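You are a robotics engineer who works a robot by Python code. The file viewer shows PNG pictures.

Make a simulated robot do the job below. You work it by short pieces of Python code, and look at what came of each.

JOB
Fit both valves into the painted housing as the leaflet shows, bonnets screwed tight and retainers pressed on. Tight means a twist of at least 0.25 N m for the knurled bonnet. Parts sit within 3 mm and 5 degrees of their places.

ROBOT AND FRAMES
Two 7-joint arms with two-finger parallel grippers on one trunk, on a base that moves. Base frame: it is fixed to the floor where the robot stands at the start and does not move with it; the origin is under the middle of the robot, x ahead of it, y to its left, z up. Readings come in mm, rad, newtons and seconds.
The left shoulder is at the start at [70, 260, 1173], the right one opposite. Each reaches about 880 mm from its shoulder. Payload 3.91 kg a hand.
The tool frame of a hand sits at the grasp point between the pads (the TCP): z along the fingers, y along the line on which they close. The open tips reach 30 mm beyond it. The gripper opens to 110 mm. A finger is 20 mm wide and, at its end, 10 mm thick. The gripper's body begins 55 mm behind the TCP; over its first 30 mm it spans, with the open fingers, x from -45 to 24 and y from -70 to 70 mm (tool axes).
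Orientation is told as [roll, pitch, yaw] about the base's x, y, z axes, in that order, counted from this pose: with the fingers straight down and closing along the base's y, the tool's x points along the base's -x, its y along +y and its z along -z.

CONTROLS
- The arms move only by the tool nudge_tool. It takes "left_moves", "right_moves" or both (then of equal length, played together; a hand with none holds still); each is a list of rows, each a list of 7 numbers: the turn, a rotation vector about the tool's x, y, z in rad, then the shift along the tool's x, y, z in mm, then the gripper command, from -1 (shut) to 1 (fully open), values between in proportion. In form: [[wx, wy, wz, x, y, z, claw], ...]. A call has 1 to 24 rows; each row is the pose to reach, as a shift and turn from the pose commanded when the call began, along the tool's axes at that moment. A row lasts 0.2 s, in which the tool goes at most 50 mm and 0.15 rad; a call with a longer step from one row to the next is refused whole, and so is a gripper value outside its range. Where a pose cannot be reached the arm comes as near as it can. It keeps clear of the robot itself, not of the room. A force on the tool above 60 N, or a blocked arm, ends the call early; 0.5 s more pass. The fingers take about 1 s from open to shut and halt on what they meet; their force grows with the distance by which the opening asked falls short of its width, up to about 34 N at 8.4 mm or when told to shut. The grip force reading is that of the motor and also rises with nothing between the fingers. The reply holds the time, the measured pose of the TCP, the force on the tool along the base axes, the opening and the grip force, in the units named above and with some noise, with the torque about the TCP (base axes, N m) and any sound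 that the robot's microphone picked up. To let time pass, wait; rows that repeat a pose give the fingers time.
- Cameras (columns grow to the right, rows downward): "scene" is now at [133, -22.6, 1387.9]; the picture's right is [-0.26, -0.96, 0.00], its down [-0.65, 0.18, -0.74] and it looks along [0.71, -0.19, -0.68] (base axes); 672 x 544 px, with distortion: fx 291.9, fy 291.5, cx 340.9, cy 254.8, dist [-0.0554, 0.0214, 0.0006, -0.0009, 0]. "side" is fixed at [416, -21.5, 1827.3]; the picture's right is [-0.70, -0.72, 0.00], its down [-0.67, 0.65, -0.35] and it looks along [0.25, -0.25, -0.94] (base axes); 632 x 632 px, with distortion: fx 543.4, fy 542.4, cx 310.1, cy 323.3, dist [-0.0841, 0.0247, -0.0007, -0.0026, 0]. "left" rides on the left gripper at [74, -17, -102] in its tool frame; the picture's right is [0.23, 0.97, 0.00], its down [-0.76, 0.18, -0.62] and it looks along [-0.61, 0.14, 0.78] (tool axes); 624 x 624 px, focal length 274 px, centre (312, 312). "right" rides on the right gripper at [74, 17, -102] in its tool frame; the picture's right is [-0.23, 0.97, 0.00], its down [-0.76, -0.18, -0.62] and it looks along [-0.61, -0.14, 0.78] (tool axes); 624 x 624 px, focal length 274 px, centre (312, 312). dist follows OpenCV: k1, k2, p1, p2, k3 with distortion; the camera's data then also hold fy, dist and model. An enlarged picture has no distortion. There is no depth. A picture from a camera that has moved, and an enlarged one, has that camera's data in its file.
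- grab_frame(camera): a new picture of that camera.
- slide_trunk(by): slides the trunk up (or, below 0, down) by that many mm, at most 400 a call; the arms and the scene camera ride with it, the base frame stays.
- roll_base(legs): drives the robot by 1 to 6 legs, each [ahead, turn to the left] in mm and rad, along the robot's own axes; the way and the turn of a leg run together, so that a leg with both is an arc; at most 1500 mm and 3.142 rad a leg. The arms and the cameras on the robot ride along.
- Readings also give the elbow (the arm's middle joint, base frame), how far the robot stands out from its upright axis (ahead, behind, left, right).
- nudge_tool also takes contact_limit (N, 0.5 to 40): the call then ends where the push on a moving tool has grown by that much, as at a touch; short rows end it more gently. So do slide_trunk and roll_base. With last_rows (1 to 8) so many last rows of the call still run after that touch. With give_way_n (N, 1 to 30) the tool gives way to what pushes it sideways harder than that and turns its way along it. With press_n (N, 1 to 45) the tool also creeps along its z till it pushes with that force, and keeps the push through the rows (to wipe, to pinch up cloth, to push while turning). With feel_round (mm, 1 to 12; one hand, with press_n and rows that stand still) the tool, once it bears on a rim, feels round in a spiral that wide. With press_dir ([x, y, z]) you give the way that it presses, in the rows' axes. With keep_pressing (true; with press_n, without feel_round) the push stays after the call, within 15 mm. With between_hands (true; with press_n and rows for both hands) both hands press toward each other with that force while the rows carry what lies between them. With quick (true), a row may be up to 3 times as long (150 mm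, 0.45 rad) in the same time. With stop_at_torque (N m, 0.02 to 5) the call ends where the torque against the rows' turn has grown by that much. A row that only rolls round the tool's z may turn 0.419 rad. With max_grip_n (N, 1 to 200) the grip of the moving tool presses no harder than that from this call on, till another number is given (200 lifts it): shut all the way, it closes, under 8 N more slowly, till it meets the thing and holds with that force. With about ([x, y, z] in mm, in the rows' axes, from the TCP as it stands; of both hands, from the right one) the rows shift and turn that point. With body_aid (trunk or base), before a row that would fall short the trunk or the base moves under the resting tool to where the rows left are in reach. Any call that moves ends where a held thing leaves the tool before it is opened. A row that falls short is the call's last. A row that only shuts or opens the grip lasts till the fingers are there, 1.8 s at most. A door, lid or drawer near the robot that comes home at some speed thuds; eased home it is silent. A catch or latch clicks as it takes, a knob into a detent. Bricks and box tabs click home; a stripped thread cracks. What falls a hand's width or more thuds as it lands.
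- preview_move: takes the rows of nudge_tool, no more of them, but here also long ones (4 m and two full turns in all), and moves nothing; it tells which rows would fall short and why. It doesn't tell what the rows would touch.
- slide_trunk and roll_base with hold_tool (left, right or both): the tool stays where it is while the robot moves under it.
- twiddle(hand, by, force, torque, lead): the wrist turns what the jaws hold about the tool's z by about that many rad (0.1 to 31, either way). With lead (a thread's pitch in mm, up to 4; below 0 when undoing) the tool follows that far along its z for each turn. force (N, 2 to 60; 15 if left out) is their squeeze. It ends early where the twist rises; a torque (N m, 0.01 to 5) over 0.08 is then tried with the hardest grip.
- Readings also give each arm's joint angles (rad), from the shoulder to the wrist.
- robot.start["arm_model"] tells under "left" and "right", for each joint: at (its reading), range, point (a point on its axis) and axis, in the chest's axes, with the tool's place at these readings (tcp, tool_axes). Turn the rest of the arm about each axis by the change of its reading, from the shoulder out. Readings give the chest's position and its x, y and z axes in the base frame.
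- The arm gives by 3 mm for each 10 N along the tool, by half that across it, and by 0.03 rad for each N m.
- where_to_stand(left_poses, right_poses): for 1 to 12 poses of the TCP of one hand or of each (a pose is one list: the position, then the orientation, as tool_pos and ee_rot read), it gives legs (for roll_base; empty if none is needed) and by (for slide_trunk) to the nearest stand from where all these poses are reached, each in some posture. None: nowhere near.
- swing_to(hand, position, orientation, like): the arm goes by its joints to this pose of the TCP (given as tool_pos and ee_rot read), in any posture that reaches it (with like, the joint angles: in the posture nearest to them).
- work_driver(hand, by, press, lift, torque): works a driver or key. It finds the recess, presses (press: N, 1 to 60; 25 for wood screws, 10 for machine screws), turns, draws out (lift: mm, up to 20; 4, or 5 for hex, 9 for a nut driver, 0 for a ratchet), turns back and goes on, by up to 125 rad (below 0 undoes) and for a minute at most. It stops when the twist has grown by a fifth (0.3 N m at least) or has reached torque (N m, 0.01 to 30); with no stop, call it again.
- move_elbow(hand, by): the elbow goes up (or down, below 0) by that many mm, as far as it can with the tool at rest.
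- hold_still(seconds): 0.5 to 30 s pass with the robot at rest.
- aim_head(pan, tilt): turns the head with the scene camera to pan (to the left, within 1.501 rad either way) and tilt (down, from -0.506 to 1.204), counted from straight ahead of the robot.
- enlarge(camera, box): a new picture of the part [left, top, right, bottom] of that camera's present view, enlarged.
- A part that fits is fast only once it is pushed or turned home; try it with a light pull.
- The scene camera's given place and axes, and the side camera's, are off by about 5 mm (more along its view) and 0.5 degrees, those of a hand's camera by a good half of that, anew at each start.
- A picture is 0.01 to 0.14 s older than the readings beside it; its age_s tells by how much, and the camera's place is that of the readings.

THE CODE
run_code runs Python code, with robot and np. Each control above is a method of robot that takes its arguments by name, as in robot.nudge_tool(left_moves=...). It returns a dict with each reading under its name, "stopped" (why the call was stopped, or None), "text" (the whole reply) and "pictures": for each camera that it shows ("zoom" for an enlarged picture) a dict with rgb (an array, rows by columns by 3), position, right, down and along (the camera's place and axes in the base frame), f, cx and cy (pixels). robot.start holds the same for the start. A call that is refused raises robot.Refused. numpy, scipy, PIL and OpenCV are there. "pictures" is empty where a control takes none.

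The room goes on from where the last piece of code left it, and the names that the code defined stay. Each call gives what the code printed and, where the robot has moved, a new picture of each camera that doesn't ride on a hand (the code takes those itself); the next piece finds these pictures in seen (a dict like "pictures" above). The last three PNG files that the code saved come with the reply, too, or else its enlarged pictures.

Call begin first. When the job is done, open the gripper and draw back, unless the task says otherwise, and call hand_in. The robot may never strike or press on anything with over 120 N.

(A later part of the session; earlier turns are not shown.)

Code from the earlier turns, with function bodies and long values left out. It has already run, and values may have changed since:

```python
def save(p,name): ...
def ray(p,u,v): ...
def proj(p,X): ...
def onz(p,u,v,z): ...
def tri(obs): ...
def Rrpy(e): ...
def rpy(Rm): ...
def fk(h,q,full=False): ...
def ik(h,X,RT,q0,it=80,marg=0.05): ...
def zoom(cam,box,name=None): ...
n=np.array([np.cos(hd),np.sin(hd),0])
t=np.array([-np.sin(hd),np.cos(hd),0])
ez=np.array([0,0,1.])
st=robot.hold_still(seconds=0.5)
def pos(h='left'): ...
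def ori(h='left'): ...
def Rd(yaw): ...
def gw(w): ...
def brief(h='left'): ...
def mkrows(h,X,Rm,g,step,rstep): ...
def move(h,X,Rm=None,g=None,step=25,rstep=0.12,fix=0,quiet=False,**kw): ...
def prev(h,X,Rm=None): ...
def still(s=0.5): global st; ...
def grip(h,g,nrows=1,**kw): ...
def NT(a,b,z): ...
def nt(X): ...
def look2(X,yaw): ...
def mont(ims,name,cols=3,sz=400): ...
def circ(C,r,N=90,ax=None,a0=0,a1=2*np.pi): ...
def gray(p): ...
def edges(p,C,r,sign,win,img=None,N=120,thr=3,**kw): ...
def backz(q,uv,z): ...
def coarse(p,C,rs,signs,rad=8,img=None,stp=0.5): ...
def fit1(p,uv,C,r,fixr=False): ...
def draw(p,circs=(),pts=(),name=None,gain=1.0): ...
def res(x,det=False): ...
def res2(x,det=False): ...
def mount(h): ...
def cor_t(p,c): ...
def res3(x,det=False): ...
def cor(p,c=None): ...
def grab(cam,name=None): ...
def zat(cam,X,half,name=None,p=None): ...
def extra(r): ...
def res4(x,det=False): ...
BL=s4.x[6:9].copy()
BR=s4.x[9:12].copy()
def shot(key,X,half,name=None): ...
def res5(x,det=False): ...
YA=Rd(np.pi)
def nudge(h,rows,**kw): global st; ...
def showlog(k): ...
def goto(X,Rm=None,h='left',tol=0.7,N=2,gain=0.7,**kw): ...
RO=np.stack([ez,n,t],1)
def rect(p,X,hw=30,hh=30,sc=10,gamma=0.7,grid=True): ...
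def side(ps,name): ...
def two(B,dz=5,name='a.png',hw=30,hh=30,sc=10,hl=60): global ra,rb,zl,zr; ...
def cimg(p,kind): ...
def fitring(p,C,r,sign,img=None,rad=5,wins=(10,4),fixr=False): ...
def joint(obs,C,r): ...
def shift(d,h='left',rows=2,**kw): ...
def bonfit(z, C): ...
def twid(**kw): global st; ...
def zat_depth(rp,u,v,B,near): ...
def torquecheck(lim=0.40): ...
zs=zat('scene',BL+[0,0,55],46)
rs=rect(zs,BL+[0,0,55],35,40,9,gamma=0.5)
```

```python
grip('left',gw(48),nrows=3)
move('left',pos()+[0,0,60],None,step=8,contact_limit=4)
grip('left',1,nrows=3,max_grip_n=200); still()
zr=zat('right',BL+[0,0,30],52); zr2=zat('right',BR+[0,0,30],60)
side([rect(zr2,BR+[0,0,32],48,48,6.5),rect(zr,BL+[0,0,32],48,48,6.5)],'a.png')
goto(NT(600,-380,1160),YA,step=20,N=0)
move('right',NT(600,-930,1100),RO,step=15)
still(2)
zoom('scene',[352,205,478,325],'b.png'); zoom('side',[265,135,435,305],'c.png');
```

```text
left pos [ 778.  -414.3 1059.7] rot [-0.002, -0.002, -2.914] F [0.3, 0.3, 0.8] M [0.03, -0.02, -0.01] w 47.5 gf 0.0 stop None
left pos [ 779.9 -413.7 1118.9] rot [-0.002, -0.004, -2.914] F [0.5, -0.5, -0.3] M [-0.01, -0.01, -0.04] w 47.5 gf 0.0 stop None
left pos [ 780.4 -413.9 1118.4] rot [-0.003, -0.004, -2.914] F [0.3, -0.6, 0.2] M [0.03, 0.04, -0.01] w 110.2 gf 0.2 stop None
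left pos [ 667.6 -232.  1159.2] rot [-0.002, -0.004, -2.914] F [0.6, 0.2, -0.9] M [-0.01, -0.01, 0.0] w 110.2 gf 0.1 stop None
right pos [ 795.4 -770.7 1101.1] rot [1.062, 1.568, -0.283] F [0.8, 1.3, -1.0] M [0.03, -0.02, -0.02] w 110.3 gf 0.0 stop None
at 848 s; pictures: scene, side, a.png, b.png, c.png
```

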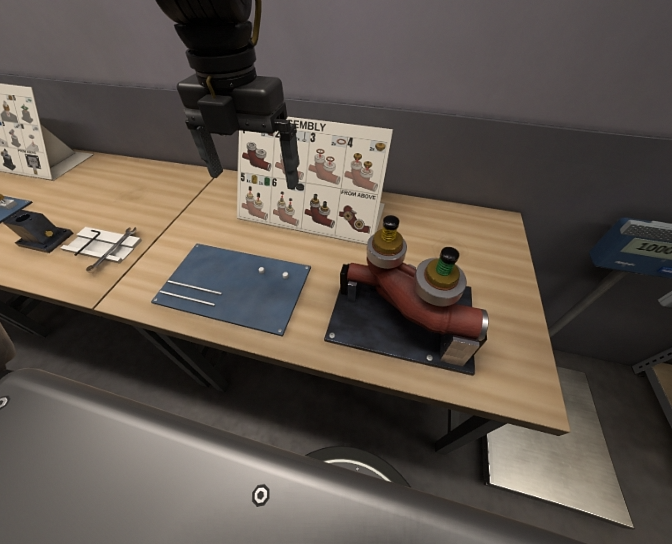

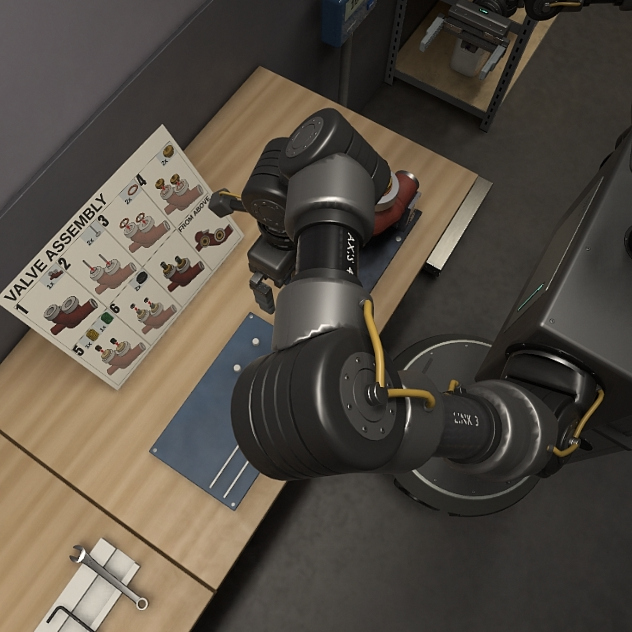

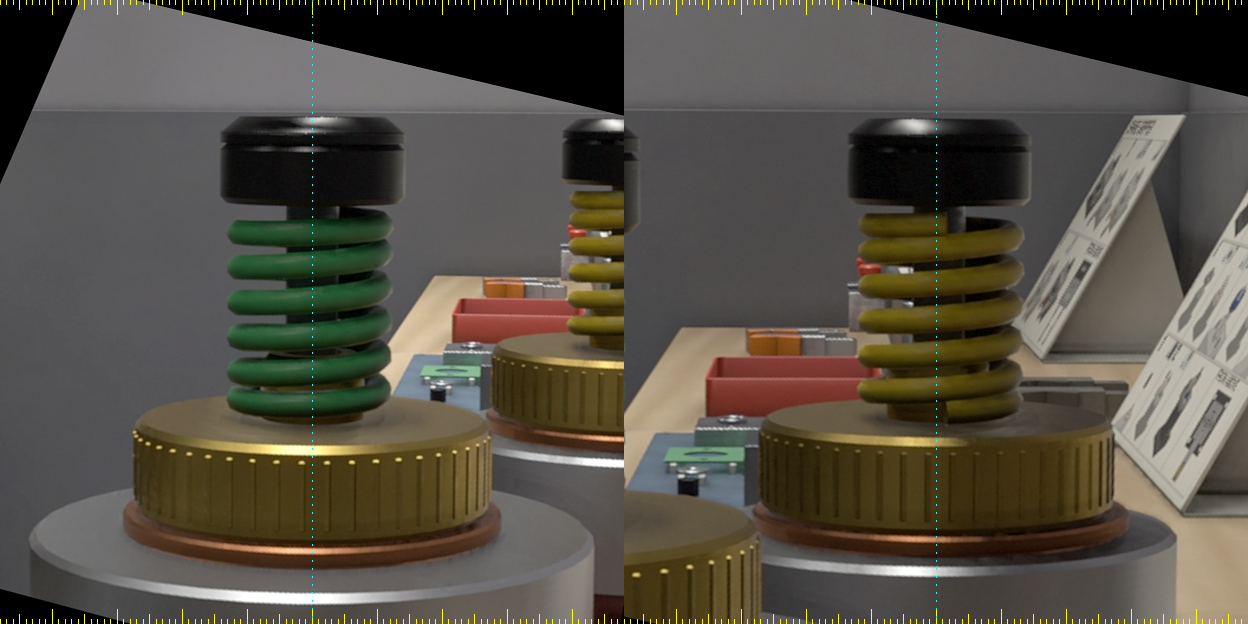

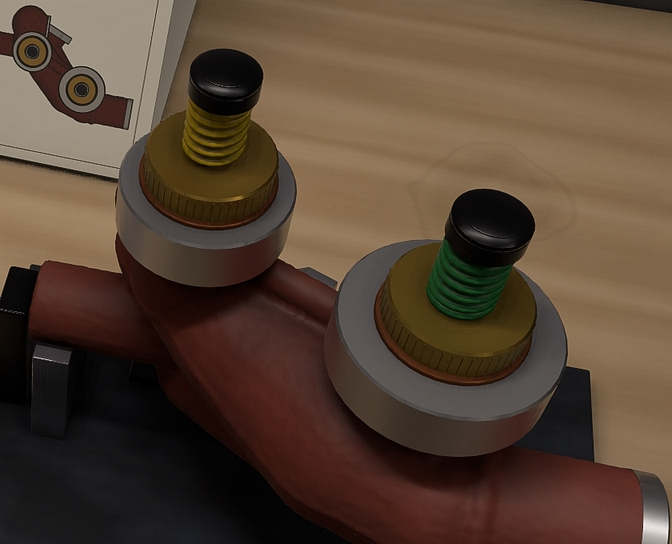

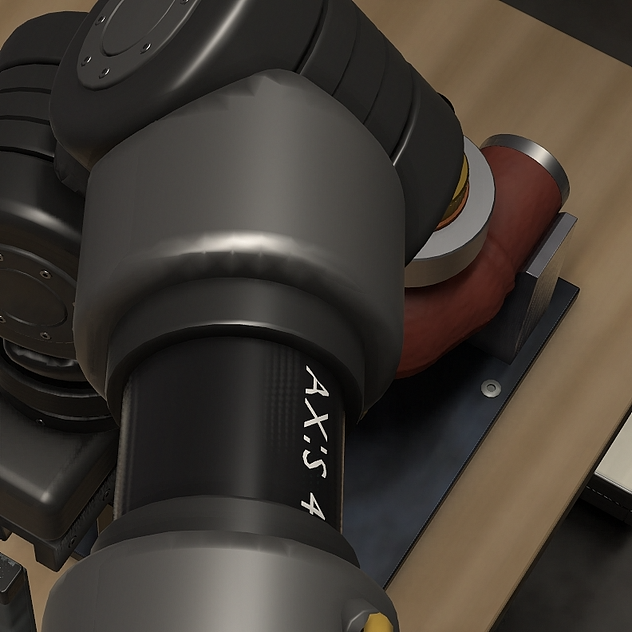

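Request:
hand_in()

```text
Handed in.
```

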